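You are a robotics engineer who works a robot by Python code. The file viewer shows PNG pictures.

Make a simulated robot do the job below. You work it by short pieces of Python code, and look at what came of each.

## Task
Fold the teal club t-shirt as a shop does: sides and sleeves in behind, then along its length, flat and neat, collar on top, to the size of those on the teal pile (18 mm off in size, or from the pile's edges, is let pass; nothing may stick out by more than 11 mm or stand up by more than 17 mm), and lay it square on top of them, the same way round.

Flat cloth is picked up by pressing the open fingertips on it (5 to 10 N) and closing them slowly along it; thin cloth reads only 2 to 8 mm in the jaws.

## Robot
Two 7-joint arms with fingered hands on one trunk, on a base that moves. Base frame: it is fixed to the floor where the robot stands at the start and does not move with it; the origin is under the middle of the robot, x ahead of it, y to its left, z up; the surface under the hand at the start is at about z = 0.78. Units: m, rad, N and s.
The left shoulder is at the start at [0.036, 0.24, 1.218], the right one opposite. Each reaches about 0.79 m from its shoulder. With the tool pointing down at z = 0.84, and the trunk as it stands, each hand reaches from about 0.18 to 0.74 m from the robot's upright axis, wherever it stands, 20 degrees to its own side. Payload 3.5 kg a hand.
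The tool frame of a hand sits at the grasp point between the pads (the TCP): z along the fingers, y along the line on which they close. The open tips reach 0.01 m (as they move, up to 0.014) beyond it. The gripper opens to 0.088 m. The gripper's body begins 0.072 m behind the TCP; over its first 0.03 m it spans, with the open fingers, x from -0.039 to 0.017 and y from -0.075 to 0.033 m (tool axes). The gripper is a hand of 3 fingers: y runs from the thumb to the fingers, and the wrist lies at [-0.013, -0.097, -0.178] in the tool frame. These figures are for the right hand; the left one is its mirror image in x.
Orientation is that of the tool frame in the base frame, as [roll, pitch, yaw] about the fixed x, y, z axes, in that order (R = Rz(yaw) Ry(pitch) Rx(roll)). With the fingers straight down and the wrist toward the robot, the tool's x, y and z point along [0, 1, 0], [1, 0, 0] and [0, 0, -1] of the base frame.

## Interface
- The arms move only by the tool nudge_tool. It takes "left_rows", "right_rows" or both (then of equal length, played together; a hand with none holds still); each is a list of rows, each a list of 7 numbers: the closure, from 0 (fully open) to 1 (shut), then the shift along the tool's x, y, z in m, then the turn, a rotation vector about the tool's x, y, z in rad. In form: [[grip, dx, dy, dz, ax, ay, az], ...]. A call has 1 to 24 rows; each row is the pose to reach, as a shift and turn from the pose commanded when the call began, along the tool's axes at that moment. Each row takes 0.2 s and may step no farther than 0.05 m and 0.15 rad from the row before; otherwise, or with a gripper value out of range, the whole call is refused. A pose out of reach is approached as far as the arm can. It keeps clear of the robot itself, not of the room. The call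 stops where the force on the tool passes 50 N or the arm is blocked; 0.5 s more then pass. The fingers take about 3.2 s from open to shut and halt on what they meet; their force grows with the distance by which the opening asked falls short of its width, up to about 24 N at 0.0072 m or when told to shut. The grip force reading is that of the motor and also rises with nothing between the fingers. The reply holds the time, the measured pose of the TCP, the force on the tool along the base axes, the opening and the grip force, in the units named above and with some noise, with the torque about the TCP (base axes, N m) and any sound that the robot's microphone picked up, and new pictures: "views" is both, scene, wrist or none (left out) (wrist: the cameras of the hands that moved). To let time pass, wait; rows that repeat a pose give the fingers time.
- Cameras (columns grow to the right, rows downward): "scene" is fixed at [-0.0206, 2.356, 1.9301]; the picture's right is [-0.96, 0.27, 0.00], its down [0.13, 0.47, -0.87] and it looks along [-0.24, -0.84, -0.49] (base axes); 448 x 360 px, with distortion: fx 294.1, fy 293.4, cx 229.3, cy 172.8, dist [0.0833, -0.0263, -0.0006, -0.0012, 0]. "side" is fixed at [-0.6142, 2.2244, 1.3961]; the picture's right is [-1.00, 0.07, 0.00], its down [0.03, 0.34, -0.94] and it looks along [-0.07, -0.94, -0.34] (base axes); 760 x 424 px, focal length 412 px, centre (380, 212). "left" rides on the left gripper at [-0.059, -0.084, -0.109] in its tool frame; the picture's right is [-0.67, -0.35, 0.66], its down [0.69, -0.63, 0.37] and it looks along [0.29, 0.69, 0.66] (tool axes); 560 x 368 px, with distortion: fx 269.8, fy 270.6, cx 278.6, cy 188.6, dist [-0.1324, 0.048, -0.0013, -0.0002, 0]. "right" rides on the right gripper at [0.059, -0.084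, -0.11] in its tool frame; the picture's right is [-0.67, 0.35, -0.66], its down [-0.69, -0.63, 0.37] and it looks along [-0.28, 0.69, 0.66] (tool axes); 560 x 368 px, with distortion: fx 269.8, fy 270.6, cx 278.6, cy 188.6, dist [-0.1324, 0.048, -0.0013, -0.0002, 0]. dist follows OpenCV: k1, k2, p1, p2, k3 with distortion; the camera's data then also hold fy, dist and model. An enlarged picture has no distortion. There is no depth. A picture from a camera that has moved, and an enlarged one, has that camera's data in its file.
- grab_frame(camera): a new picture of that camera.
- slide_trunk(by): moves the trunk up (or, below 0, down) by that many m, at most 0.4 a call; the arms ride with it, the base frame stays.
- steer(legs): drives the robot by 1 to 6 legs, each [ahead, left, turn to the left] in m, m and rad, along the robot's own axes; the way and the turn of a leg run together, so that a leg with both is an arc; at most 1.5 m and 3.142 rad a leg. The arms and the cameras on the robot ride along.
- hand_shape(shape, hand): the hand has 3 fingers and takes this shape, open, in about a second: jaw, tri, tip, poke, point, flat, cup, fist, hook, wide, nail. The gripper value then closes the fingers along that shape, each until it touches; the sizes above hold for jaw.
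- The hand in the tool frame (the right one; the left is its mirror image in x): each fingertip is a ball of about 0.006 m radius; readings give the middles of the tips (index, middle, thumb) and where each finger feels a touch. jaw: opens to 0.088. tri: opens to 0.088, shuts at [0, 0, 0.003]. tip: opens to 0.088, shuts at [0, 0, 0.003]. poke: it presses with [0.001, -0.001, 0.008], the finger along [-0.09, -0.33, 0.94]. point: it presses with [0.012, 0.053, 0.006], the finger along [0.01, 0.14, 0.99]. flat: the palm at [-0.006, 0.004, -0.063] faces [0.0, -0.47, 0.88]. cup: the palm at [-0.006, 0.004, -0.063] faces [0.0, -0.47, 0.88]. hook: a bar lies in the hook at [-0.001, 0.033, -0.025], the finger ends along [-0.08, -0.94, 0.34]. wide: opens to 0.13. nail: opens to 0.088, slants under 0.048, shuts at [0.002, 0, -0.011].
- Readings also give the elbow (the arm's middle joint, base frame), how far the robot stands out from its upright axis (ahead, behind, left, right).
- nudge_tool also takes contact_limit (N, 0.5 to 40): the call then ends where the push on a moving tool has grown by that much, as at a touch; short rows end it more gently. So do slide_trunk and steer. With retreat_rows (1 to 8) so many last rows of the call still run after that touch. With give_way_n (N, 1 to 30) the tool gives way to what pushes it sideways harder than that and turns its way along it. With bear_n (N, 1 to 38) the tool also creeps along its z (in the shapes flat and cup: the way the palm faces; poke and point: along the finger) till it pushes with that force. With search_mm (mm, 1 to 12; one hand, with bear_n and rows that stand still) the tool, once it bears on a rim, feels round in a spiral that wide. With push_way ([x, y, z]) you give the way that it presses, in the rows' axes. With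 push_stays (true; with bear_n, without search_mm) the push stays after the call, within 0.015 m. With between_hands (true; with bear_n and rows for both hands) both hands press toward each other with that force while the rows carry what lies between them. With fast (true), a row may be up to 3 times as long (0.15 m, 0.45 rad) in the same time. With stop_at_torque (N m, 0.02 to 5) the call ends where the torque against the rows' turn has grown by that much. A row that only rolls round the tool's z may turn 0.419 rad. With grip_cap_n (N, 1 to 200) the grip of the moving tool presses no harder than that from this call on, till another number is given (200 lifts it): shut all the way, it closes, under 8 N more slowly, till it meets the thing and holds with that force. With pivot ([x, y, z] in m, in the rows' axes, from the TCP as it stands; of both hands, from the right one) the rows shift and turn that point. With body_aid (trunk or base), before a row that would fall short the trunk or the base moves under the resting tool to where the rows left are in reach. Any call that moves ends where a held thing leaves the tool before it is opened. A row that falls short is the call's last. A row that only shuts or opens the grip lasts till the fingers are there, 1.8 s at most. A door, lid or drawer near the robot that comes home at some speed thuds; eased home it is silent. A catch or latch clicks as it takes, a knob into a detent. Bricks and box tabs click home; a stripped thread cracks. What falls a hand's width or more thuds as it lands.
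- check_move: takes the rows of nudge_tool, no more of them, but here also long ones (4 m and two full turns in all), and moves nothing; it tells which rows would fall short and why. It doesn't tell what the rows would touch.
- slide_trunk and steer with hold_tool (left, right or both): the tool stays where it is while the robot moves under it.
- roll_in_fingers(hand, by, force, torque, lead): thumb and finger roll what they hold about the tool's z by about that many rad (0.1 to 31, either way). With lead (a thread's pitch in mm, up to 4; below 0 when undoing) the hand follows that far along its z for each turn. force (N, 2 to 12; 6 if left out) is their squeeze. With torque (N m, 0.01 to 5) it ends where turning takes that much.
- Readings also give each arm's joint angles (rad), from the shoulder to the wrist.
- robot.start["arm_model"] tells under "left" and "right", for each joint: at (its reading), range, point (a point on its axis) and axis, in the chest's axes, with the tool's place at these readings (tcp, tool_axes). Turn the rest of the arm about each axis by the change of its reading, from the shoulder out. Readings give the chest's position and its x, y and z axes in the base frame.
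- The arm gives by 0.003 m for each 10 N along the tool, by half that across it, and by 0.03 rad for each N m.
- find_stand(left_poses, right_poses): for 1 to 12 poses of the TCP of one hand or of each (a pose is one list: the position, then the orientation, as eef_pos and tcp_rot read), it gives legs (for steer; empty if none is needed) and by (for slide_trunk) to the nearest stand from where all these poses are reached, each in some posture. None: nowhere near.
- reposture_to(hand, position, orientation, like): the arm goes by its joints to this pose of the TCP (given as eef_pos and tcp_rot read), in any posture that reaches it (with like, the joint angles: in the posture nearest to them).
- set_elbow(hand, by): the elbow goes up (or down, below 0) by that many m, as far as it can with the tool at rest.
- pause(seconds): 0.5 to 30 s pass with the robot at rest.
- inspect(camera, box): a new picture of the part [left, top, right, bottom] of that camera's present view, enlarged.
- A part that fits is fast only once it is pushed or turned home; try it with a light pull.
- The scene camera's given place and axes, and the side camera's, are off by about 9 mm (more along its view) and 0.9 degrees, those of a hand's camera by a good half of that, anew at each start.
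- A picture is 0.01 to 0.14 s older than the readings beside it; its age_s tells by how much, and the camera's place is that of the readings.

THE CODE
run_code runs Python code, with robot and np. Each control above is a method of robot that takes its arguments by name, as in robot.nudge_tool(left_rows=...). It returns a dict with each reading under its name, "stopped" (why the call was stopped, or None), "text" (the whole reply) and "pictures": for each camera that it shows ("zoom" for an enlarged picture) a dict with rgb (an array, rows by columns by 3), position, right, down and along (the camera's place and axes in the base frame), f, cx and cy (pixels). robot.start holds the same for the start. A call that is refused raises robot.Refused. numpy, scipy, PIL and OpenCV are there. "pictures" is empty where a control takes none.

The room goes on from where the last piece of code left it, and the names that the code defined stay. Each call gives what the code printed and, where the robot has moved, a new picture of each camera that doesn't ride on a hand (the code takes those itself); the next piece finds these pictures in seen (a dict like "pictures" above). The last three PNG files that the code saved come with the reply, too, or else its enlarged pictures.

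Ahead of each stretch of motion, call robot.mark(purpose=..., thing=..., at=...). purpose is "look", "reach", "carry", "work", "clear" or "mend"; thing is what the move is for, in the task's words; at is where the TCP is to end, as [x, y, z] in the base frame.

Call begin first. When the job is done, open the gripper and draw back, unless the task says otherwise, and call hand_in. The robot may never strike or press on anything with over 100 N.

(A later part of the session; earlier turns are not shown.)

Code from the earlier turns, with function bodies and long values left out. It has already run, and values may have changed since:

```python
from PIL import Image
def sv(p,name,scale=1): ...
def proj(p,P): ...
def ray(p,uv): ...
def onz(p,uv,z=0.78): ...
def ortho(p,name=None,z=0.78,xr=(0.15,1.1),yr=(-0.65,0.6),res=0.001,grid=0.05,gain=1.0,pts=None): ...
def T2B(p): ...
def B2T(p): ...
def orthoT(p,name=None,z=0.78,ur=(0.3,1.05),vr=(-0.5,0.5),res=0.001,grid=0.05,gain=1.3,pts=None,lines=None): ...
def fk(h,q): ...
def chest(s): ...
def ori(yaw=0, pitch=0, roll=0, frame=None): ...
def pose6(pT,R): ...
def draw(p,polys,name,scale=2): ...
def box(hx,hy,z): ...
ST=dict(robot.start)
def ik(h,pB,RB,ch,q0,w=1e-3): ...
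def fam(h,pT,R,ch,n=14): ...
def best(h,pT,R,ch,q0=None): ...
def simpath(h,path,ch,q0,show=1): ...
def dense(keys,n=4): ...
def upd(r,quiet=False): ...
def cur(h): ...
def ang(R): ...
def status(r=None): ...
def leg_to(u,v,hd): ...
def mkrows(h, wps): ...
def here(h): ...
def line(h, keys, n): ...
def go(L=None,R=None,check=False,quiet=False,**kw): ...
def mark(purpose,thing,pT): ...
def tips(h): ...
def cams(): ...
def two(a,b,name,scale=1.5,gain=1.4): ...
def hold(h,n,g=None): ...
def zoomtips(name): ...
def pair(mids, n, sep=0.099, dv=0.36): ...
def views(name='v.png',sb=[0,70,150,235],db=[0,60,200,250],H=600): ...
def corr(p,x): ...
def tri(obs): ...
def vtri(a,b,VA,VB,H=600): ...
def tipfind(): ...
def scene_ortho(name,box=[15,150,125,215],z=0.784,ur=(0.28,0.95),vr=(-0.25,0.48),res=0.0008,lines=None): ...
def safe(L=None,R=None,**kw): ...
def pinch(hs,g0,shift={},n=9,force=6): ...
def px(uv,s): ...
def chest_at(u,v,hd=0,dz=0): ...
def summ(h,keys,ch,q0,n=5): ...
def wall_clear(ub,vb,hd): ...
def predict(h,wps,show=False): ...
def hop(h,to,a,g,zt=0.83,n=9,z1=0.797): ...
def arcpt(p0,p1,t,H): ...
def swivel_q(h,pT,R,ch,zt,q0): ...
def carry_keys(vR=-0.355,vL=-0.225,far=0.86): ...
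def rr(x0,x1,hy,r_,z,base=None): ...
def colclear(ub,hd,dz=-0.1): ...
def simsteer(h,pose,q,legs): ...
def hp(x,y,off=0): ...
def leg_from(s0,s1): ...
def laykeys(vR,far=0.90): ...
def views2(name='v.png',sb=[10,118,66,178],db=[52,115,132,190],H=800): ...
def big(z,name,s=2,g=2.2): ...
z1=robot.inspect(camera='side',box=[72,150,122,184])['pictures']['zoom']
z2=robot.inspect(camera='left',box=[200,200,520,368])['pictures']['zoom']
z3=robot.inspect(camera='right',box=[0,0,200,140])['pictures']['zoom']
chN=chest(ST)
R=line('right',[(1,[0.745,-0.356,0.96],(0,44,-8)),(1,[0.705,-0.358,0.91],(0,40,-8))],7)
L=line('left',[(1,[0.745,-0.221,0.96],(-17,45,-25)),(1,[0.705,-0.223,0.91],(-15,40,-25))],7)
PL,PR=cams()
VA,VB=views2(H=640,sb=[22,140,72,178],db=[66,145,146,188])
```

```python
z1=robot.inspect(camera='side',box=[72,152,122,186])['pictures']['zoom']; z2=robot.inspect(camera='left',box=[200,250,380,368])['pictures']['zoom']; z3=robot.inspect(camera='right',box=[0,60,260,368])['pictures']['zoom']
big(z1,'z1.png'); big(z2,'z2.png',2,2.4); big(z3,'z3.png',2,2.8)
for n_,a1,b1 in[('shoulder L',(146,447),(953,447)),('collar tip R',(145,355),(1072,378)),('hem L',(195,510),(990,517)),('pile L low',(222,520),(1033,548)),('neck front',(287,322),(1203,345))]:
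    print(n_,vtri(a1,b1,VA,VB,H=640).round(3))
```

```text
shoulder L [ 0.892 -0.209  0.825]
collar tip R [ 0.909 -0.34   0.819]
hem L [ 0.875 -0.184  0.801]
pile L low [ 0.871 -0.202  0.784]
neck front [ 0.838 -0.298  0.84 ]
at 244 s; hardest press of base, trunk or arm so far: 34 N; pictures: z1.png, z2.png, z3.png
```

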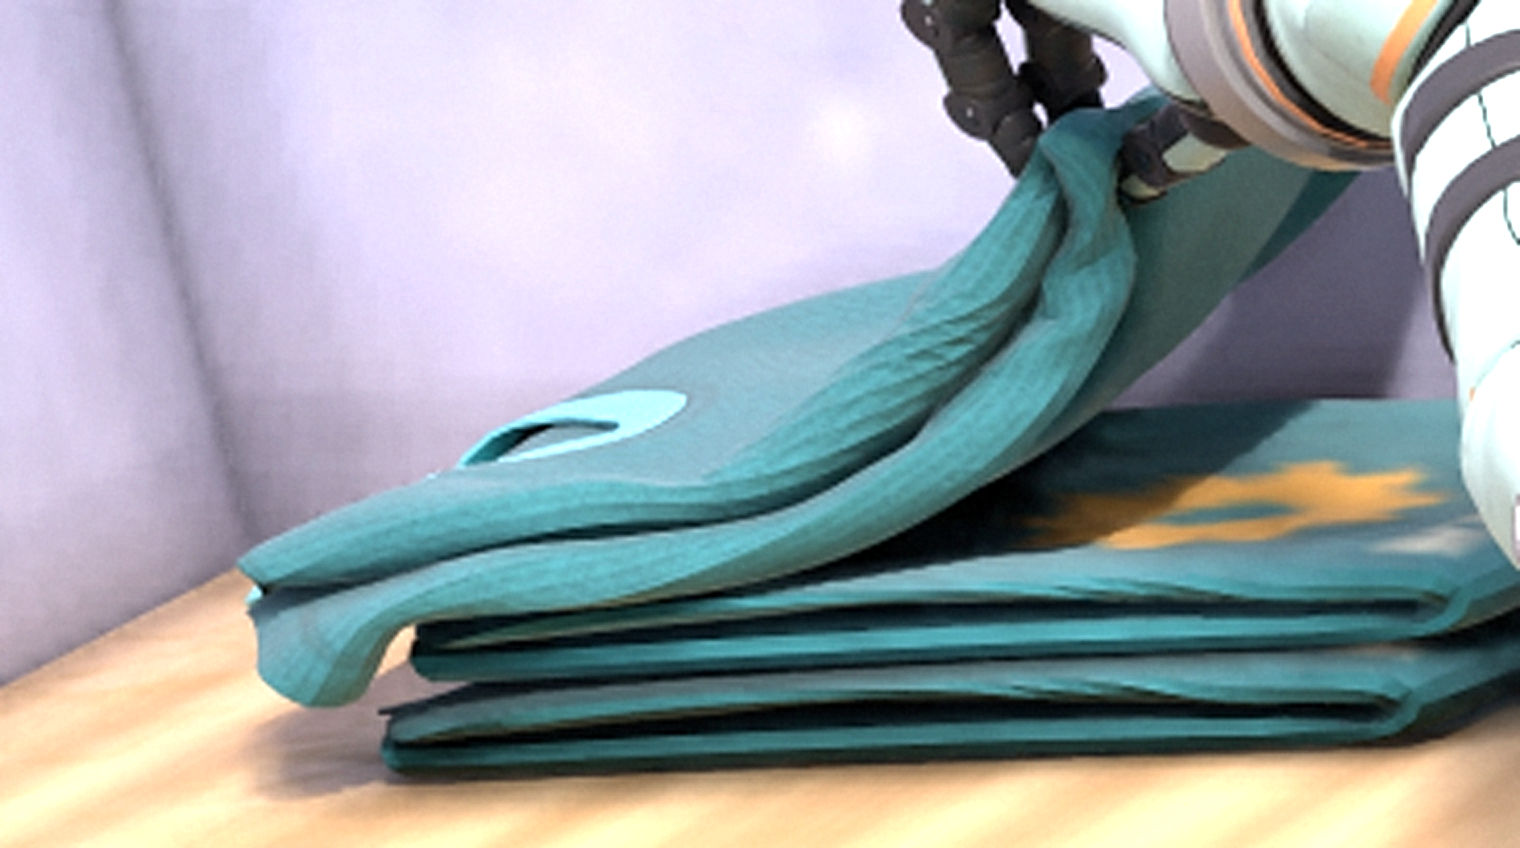

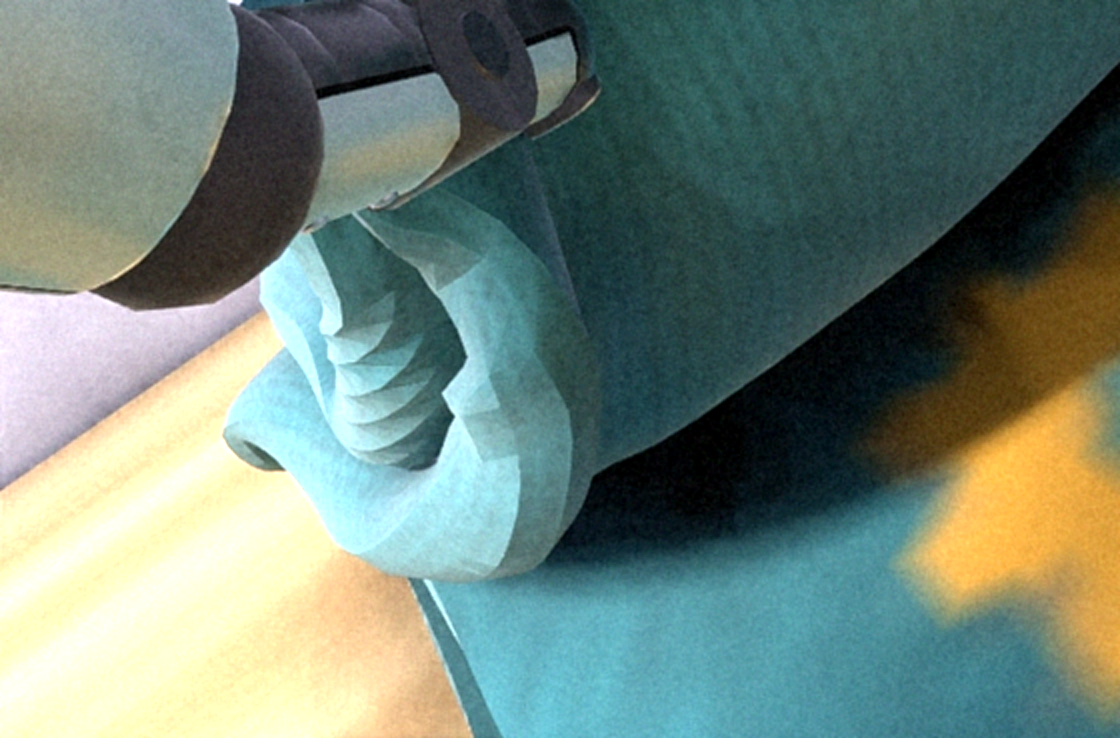

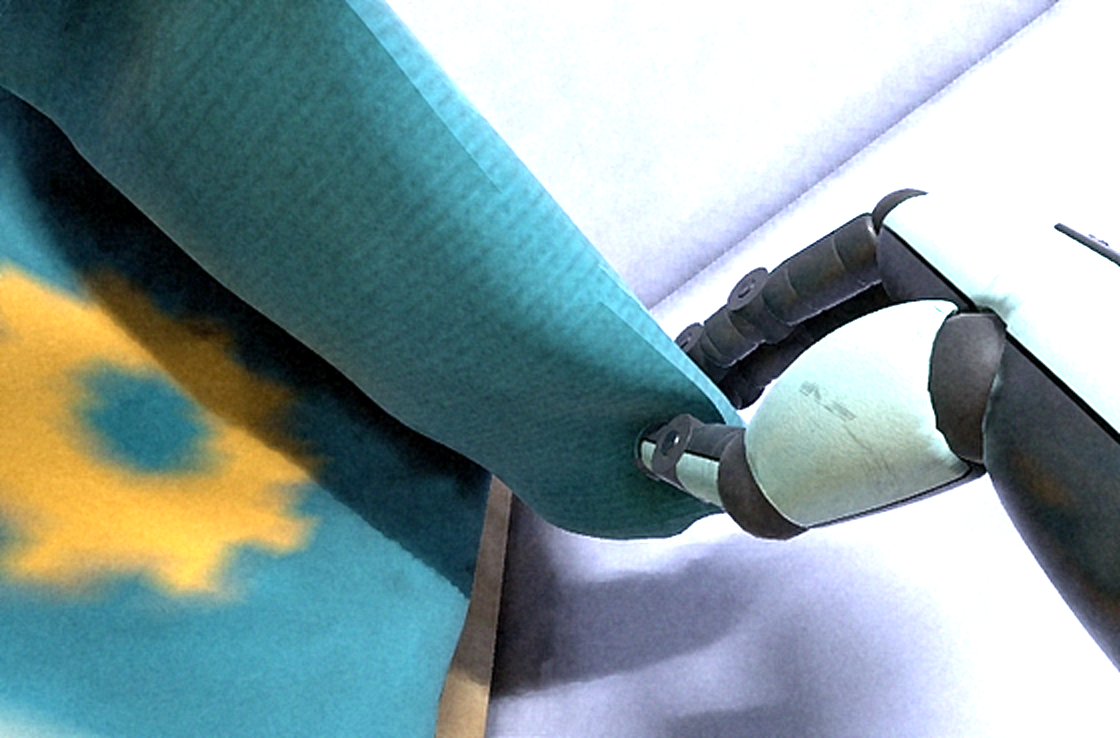

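```python
R=line('right',[(1,[0.678,-0.358,0.878],(0,38,-8)),(1,[0.662,-0.358,0.858],(0,37,-8))],5)
L=line('left',[(1,[0.678,-0.223,0.878],(-14,37,-25)),(1,[0.662,-0.223,0.858],(-13,35,-25))],5)
predict('left',L); predict('right',R)
safe(L,R)
PL,PR=cams(); two(PL,PR,'h.png',gain=1.9)
VA,VB=views2(H=640,sb=[26,143,74,178],db=[72,150,148,188])
```

```text
pred left err 0.0 elbow zmin 0.88 v 0.16 0.16 end [0.4  0.16 0.88] [ 0.81  0.   -0.66  1.42 -0.22 -0.93  1.48]
  pred right err 0.0 elbow zmin 0.86 v -0.36 -0.36 end [ 0.2  -0.36  0.86] [ 0.49  0.45 -0.12  1.74  0.41 -0.79  0.39]
t 246.1 stopped: None
  l [ 0.6622 -0.2231  0.8577] [-13.   35.1 -24.9] F [ 2.9 -0.8 -0.1] gap 0.003 gf 10.6 elb [0.4  0.16 0.88] q [ 0.81 -0.   -0.67  1.43 -0.22 -0.95  1.48]
  r [ 0.6623 -0.3582  0.8585] [-0.1 37.4 -8. ] F [3.7 0.  1.6] gap 0.0038 gf 23.9 elb [ 0.2  -0.35  0.86] q [ 0.48  0.46 -0.11  1.75  0.41 -0.8   0.39]
  base [0.101 0.042] -14.2 trunk [-0.195, 0.26]
(640, 1948, 3) (358, 448, 3) (424, 760, 3)
at 246 s; hardest press of base, trunk or arm so far: 34 N; pictures: scene, side, h.png, v.png
```

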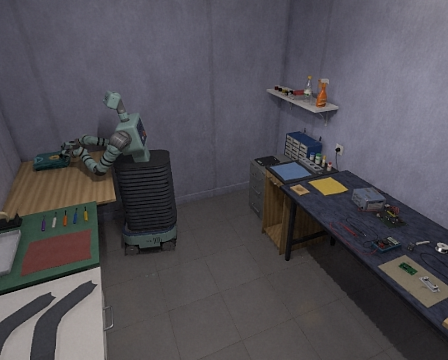

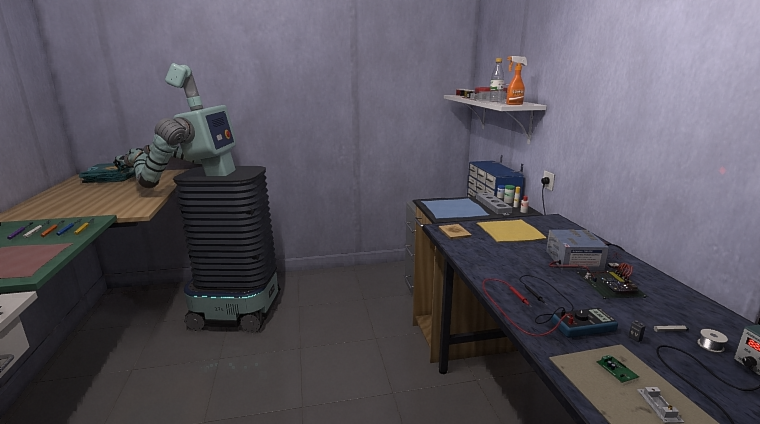

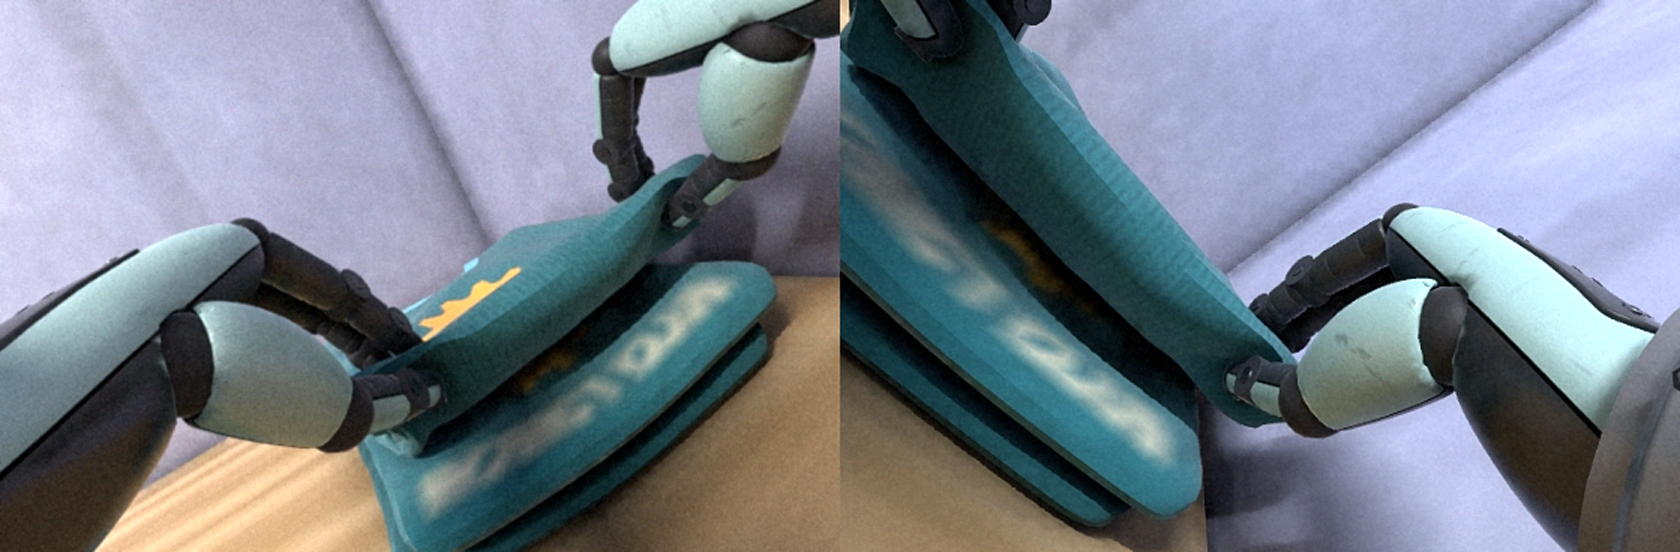

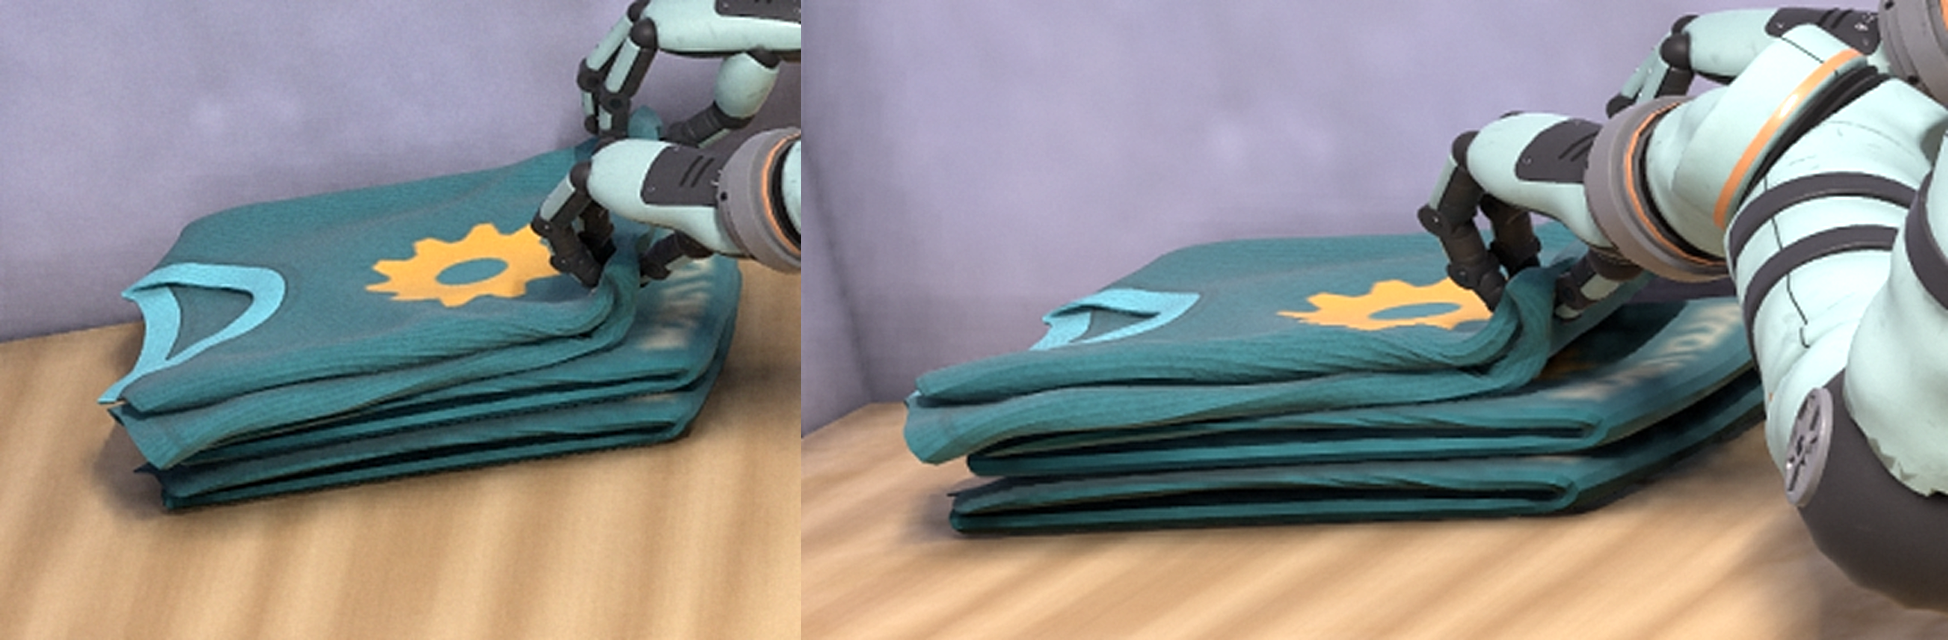

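```python
for n_,a1,b1 in[('shoulder L',(122,395),(919,381)),('collar tip R',(123,293),(1043,322)),('hem L',(158,467),(925,462)),('hem L2',(110,410),(906,402)),('neck front',(287,282),(1198,297)),('shoulder R',(190,224),(1168,251)),('pile L low',(168,500),(955,520)),('pile low tip',(132,472),(947,493)),('pile top fold L',(690,378),(1600,428)),('gear tip',(366,291),(1277,314))]:
    print(n_,vtri(a1,b1,VA,VB,H=640).round(3))
p=scene_ortho('o.png',box=[26,143,74,178],z=0.84,ur=(0.58,0.95),vr=(-0.45,-0.08),res=0.0004)
A=orthoT(PL,None,z=0.82,ur=(0.58,0.75),vr=(-0.44,-0.14),res=0.0004,grid=0.02,gain=1.9)
B=orthoT(PR,None,z=0.82,ur=(0.58,0.75),vr=(-0.44,-0.14),res=0.0004,grid=0.02,gain=1.9)
Image.fromarray(np.concatenate([A,B],1)).save('o2.png')
z2=robot.inspect(camera='left',box=[190,200,340,340])['pictures']['zoom']; big(z2,'z2.png',2,2.4)
```

```text
shoulder L [ 0.875 -0.212  0.836]
collar tip R [ 0.895 -0.354  0.826]
hem L [ 0.863 -0.177  0.814]
hem L2 [ 0.883 -0.216  0.828]
neck front [ 0.815 -0.297  0.844]
shoulder R [ 0.866 -0.397  0.841]
pile L low [ 0.87  -0.2    0.786]
pile low tip [ 0.888 -0.236  0.787]
pile top fold L [ 0.646 -0.195  0.808]
gear tip [ 0.781 -0.28   0.84 ]
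at 246 s; hardest press of base, trunk or arm so far: 34 N; pictures: o.png, o2.png, z2.png
```

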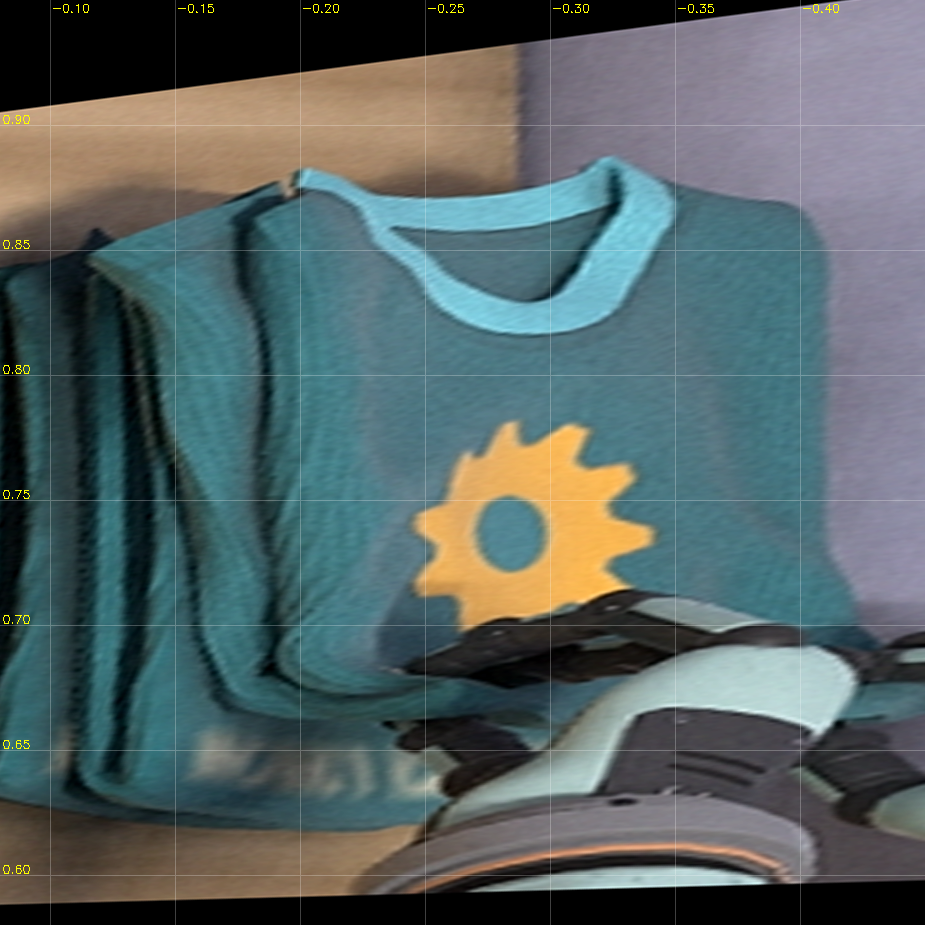

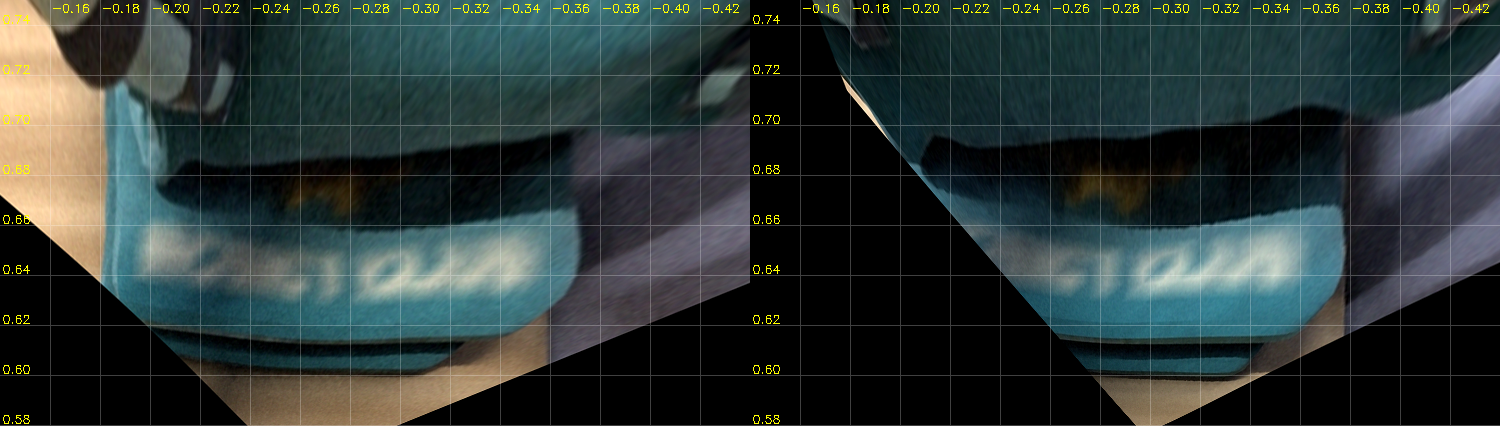

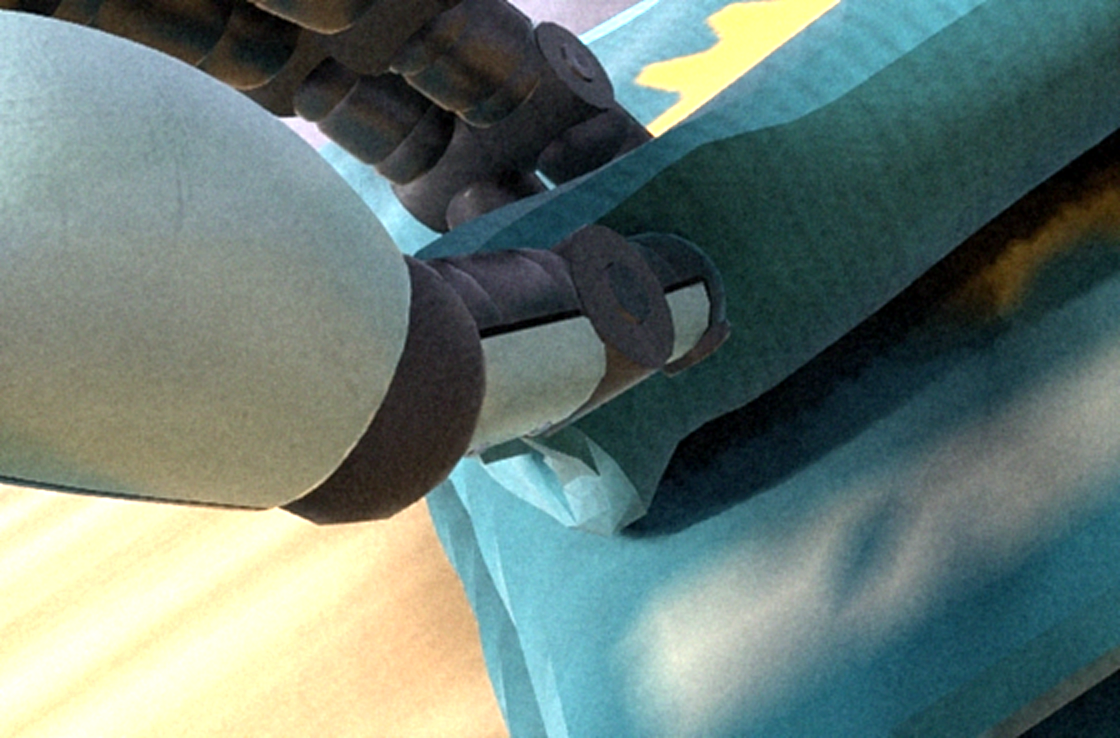

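```python
R=line('right',[(1,[0.642,-0.357,0.847],(0,39,-8))],4)
L=line('left',[(1,[0.642,-0.221,0.847],(-12,36,-25))],4)
predict('left',L); predict('right',R)
safe(L,R)
PL,PR=cams(); two(PL,PR,'h.png',gain=1.9)
VA,VB=views2(H=640,sb=[26,143,74,178],db=[72,150,148,188])
print(tips('left').round(3),tips('right').round(3))
```

```text
pred left err 0.0 elbow zmin 0.86 v 0.16 0.16 end [0.38 0.16 0.86] [ 0.74 -0.02 -0.69  1.46 -0.31 -0.95  1.52]
  pred right err 0.0 elbow zmin 0.85 v -0.35 -0.35 end [ 0.18 -0.35  0.85] [ 0.4   0.45 -0.11  1.8   0.36 -0.72  0.38]
t 247.4 stopped: None
  l [ 0.6418 -0.2211  0.8474] [-11.9  36.  -25. ] F [ 2.3 -1.7 -0.8] gap 0.003 gf 10.7 elb [0.38 0.16 0.86] q [ 0.74 -0.03 -0.69  1.47 -0.32 -0.96  1.51]
  r [ 0.6415 -0.3567  0.8471] [ 0.1 38.7 -7.7] F [ 3.2 -1.   1.7] gap 0.0038 gf 24.5 elb [ 0.18 -0.35  0.85] q [ 0.4   0.46 -0.11  1.81  0.38 -0.74  0.38]
  base [0.101 0.042] -14.2 trunk [-0.195, 0.26]
(640, 1948, 3) (358, 448, 3) (424, 760, 3)
[[ 0.649 -0.229  0.852]
 [ 0.654 -0.216  0.847]
 [ 0.637 -0.224  0.843]] [[ 0.651 -0.351  0.849]
 [ 0.65  -0.365  0.851]
 [ 0.637 -0.356  0.842]]
at 247 s; hardest press of base, trunk or arm so far: 34 N; pictures: scene, side, h.png, v.png
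```

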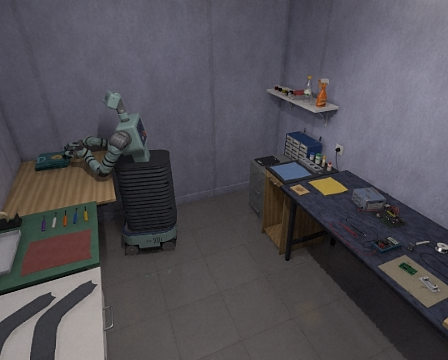

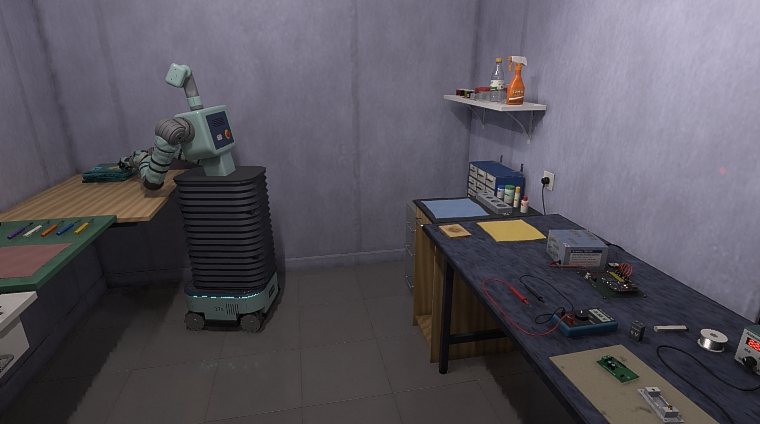

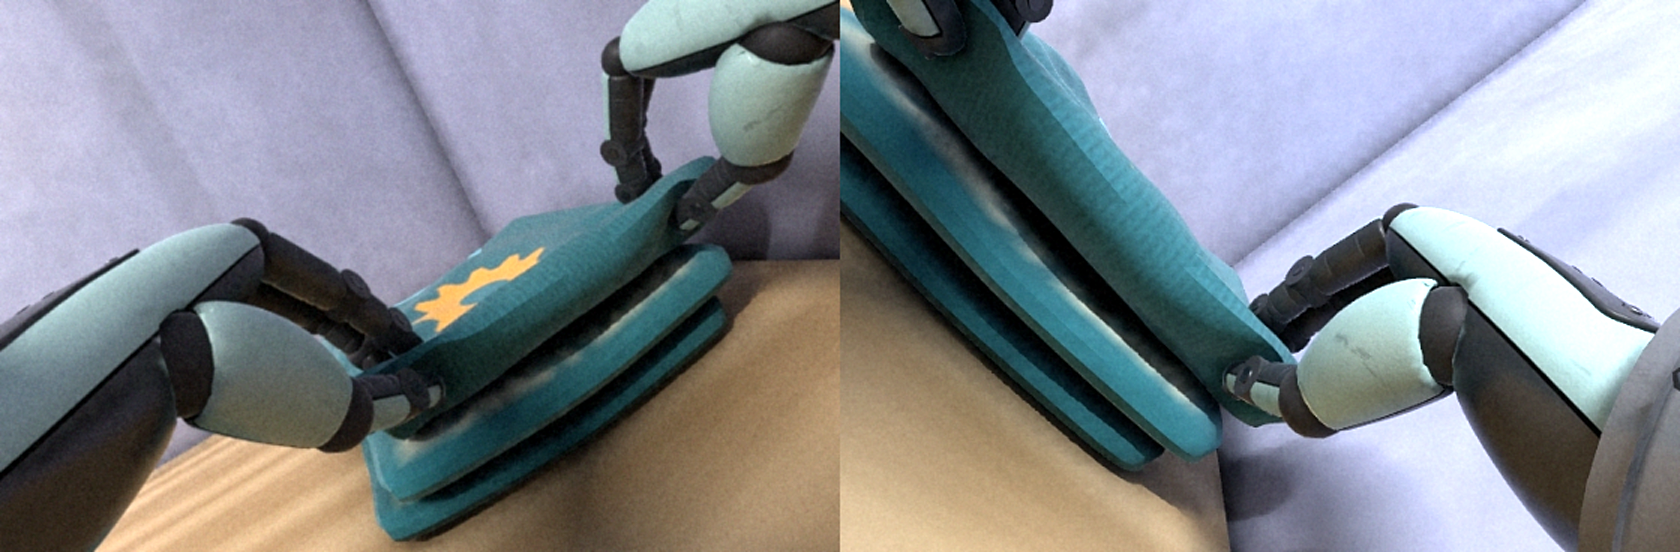

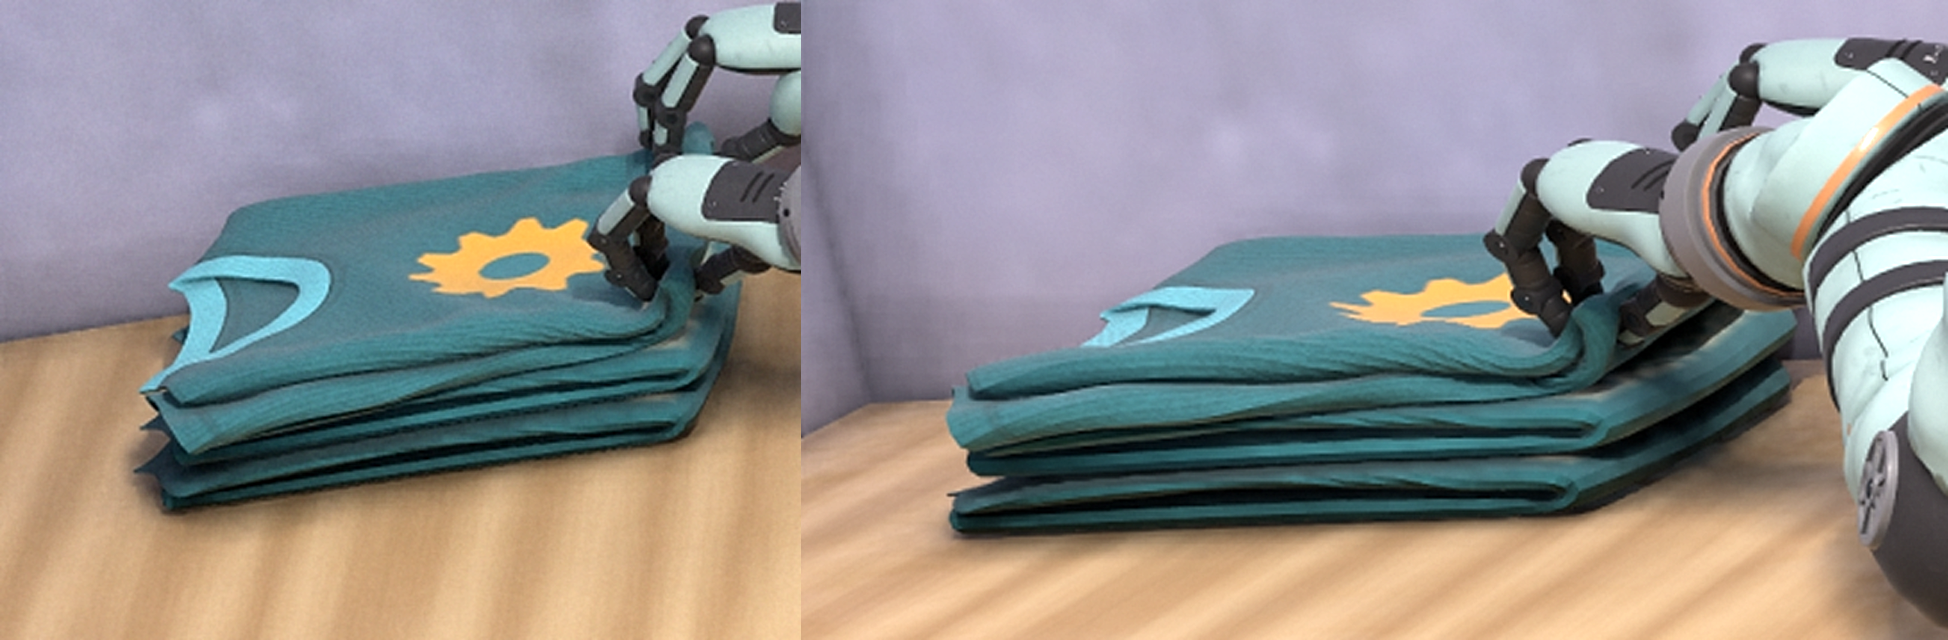

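```python
for n_,a1,b1 in[('shoulder L',(162,386),(970,372)),('collar tip R',(169,285),(1100,317)),('hem L',(192,450),(966,448)),('hem L2',(146,396),(953,391)),('neck front',(331,274),(1253,292)),('shoulder R',(233,214),(1222,244)),('pile L low',(168,500),(955,520)),('pile top L',(190,462),(972,462)),('gear tip',(409,277),(1331,303)),('tab L',(683,280),(1603,310))]:
    print(n_,vtri(a1,b1,VA,VB,H=640).round(3))
z1=robot.inspect(camera='side',box=[100,154,140,180])['pictures']['zoom']; big(z1,'z1.png')
z2=robot.inspect(camera='left',box=[190,200,340,368])['pictures']['zoom']; big(z2,'z2.png',2,2.4)
z3=robot.inspect(camera='left',box=[370,70,530,240])['pictures']['zoom']; big(z3,'z3.png',2,2.4)
```

```text
shoulder L [ 0.859 -0.213  0.838]
collar tip R [ 0.875 -0.355  0.826]
hem L [ 0.849 -0.177  0.818]
hem L2 [ 0.868 -0.22   0.83 ]
neck front [ 0.796 -0.298  0.844]
shoulder R [ 0.848 -0.399  0.842]
pile L low [ 0.87  -0.2    0.786]
pile top L [ 0.852 -0.184  0.811]
gear tip [ 0.762 -0.282  0.843]
tab L [ 0.639 -0.207  0.851]
at 247 s; hardest press of base, trunk or arm so far: 34 N; pictures: z1.png, z2.png, z3.png
```

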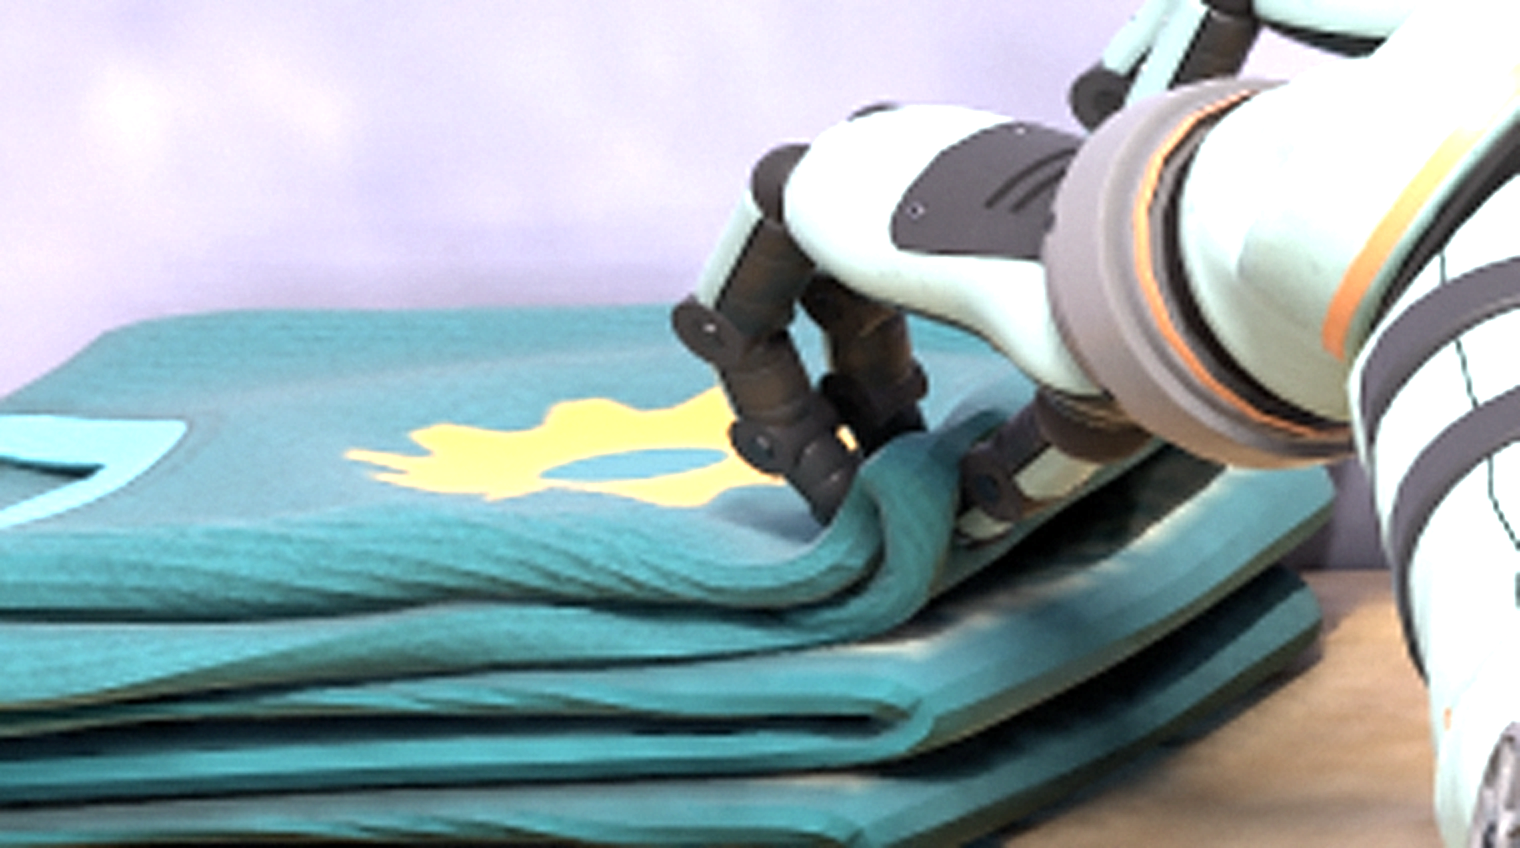

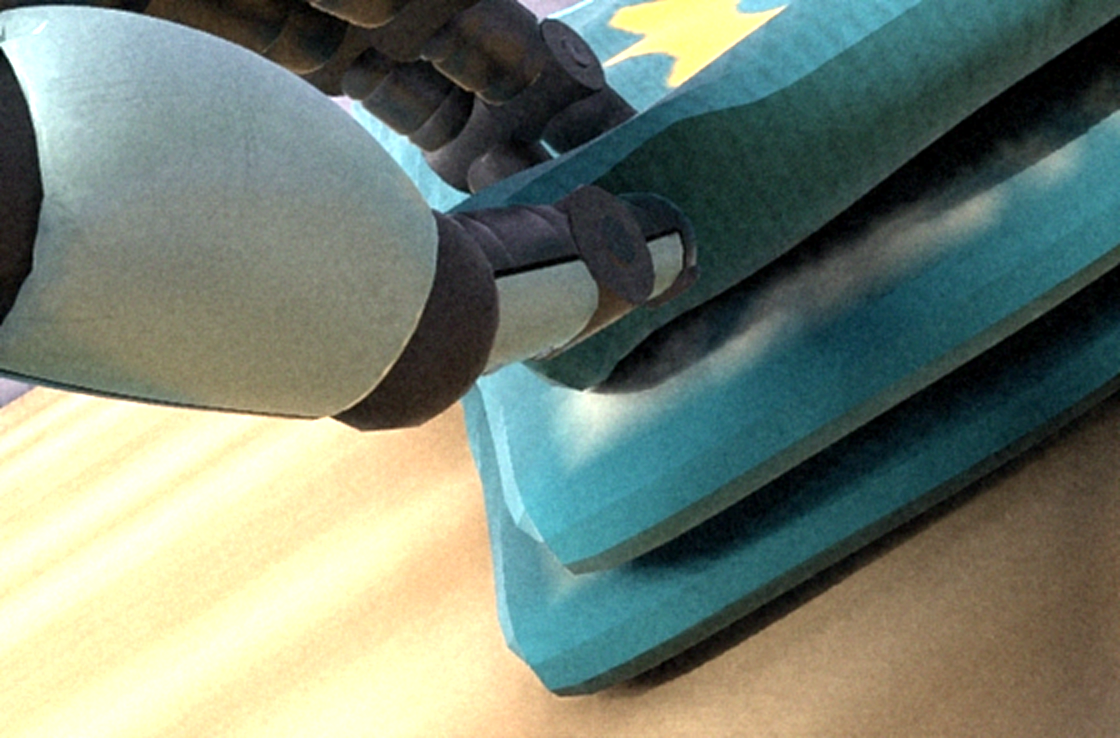

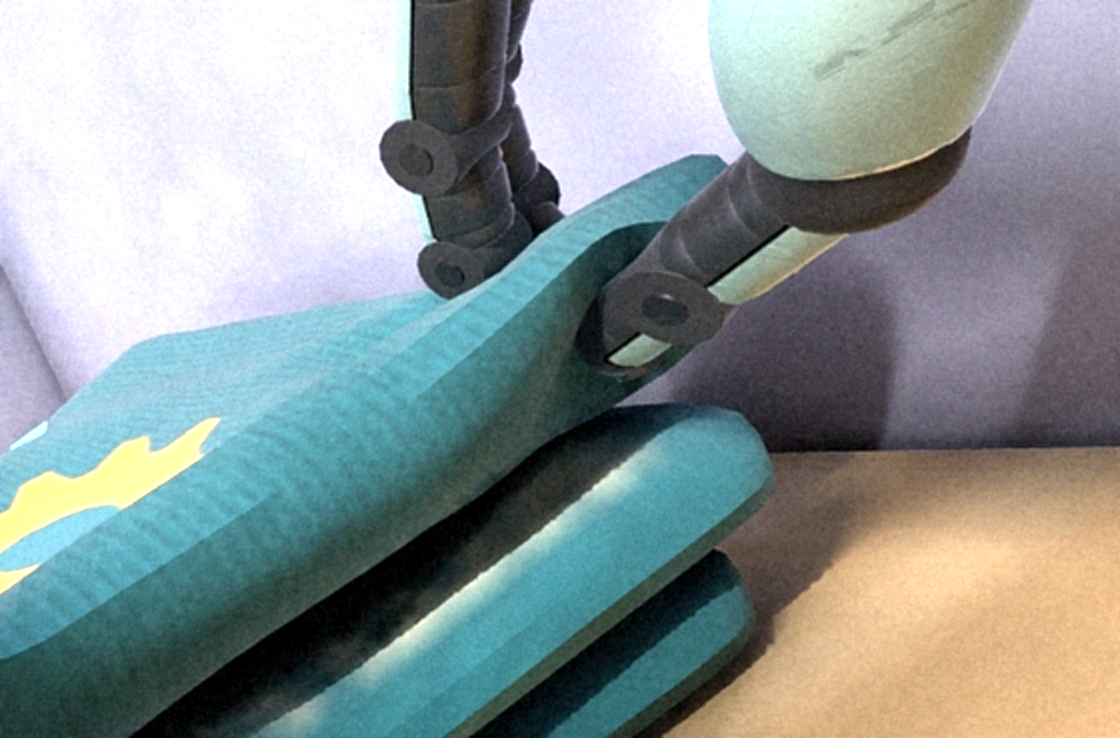

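```python
def tcp_for_finger(h,pf,a_,g):
    off=np.array([-0.002 if h=='right' else 0.002,0.006+0.0435*(1-g),0.004])
    return np.array(pf)-B2T(ori(*a_)@off)
pr,ar=here('right'); pl,al=here('left')
R=[(1-0.45*t,pr+[0,0.003*t,0.001*t],ar) for t in(0.25,0.5,0.75,1)]; L=[(1-0.45*t,pl+[0,0.003*t,0.001*t],al) for t in(0.25,0.5,0.75,1)]
for pf,pt in[((0.657,0.859),35),((0.649,0.858),31),((0.642,0.856),27),((0.637,0.852),23),((0.635,0.847),20)]:
    aR=(0,pt,-8); aL=(-10,pt-2,-22)
    R.append((0.55,tcp_for_finger('right',[pf[0],-0.355,pf[1]],aR,0.55),aR)); L.append((0.55,tcp_for_finger('left',[pf[0]+0.002,-0.22,pf[1]],aL,0.55),aL))
for w in L+R: print(np.round(w[1],3),np.round(w[2]))
predict('left',L); predict('right',R)
mark('work','set the fold of the teal club t-shirt down flat',R[-1][1])
safe(L,R)
print(tips('left').round(3),tips('right').round(3))
PL,PR=cams(); two(PL,PR,'h.png',gain=1.9)
VA,VB=views2(H=640,sb=[30,143,78,178],db=[76,150,152,188])
```

```text
[ 0.642 -0.22   0.848] [-12.  36. -25.]
[ 0.642 -0.22   0.848] [-12.  36. -25.]
[ 0.642 -0.219  0.848] [-12.  36. -25.]
[ 0.642 -0.218  0.848] [-12.  36. -25.]
[ 0.635 -0.216  0.849] [-10  33 -22]
[ 0.627 -0.216  0.85 ] [-10  29 -22]
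[ 0.619 -0.216  0.849] [-10  25 -22]
[ 0.614 -0.216  0.847] [-10  21 -22]
[ 0.612 -0.216  0.843] [-10  18 -22]
[ 0.642 -0.356  0.847] [ 0. 39. -8.]
[ 0.642 -0.355  0.848] [ 0. 39. -8.]
[ 0.642 -0.354  0.848] [ 0. 39. -8.]
[ 0.642 -0.354  0.848] [ 0. 39. -8.]
[ 0.634 -0.352  0.847] [ 0 35 -8]
[ 0.625 -0.352  0.848] [ 0 31 -8]
[ 0.618 -0.352  0.848] [ 0 27 -8]
[ 0.612 -0.352  0.845] [ 0 23 -8]
[ 0.61  -0.352  0.842] [ 0 20 -8]
  pred left err 0.0 elbow zmin 0.86 v 0.12 0.16 end [0.36 0.12 0.87] [ 0.72 -0.18 -0.55  1.53  0.02 -1.34  1.36]
  pred right err 0.0 elbow zmin 0.85 v -0.37 -0.35 end [ 0.19 -0.37  0.86] [ 0.47  0.51 -0.11  1.89  0.67 -1.28  0.5 ]
t 252.0 stopped: None
  l [ 0.613  -0.2154  0.8427] [-10.   18.2 -22.1] F [ 1.1 -0.8 -0.9] gap 0.0371 gf 0.1 elb [0.39 0.15 0.88] q [ 0.82 -0.04 -0.69  1.54  0.13 -1.41  1.57]
  r [ 0.6106 -0.352   0.841 ] [-0.1 20.4 -8.2] F [ 2.8 -0.1  1.3] gap 0.037 gf 0.1 elb [ 0.19 -0.37  0.86] q [ 0.47  0.51 -0.11  1.9   0.66 -1.28  0.51]
  base [0.101 0.042] -14.2 trunk [-0.195, 0.26]
[[ 0.637 -0.226  0.848]
 [ 0.641 -0.213  0.845]
 [ 0.589 -0.212  0.832]] [[ 0.637 -0.348  0.846]
 [ 0.636 -0.362  0.847]
 [ 0.587 -0.352  0.83 ]]
(640, 1948, 3) (358, 448, 3) (424, 760, 3)
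at 252 s; hardest press of base, trunk or arm so far: 34 N; pictures: scene, side, h.png, v.png
```

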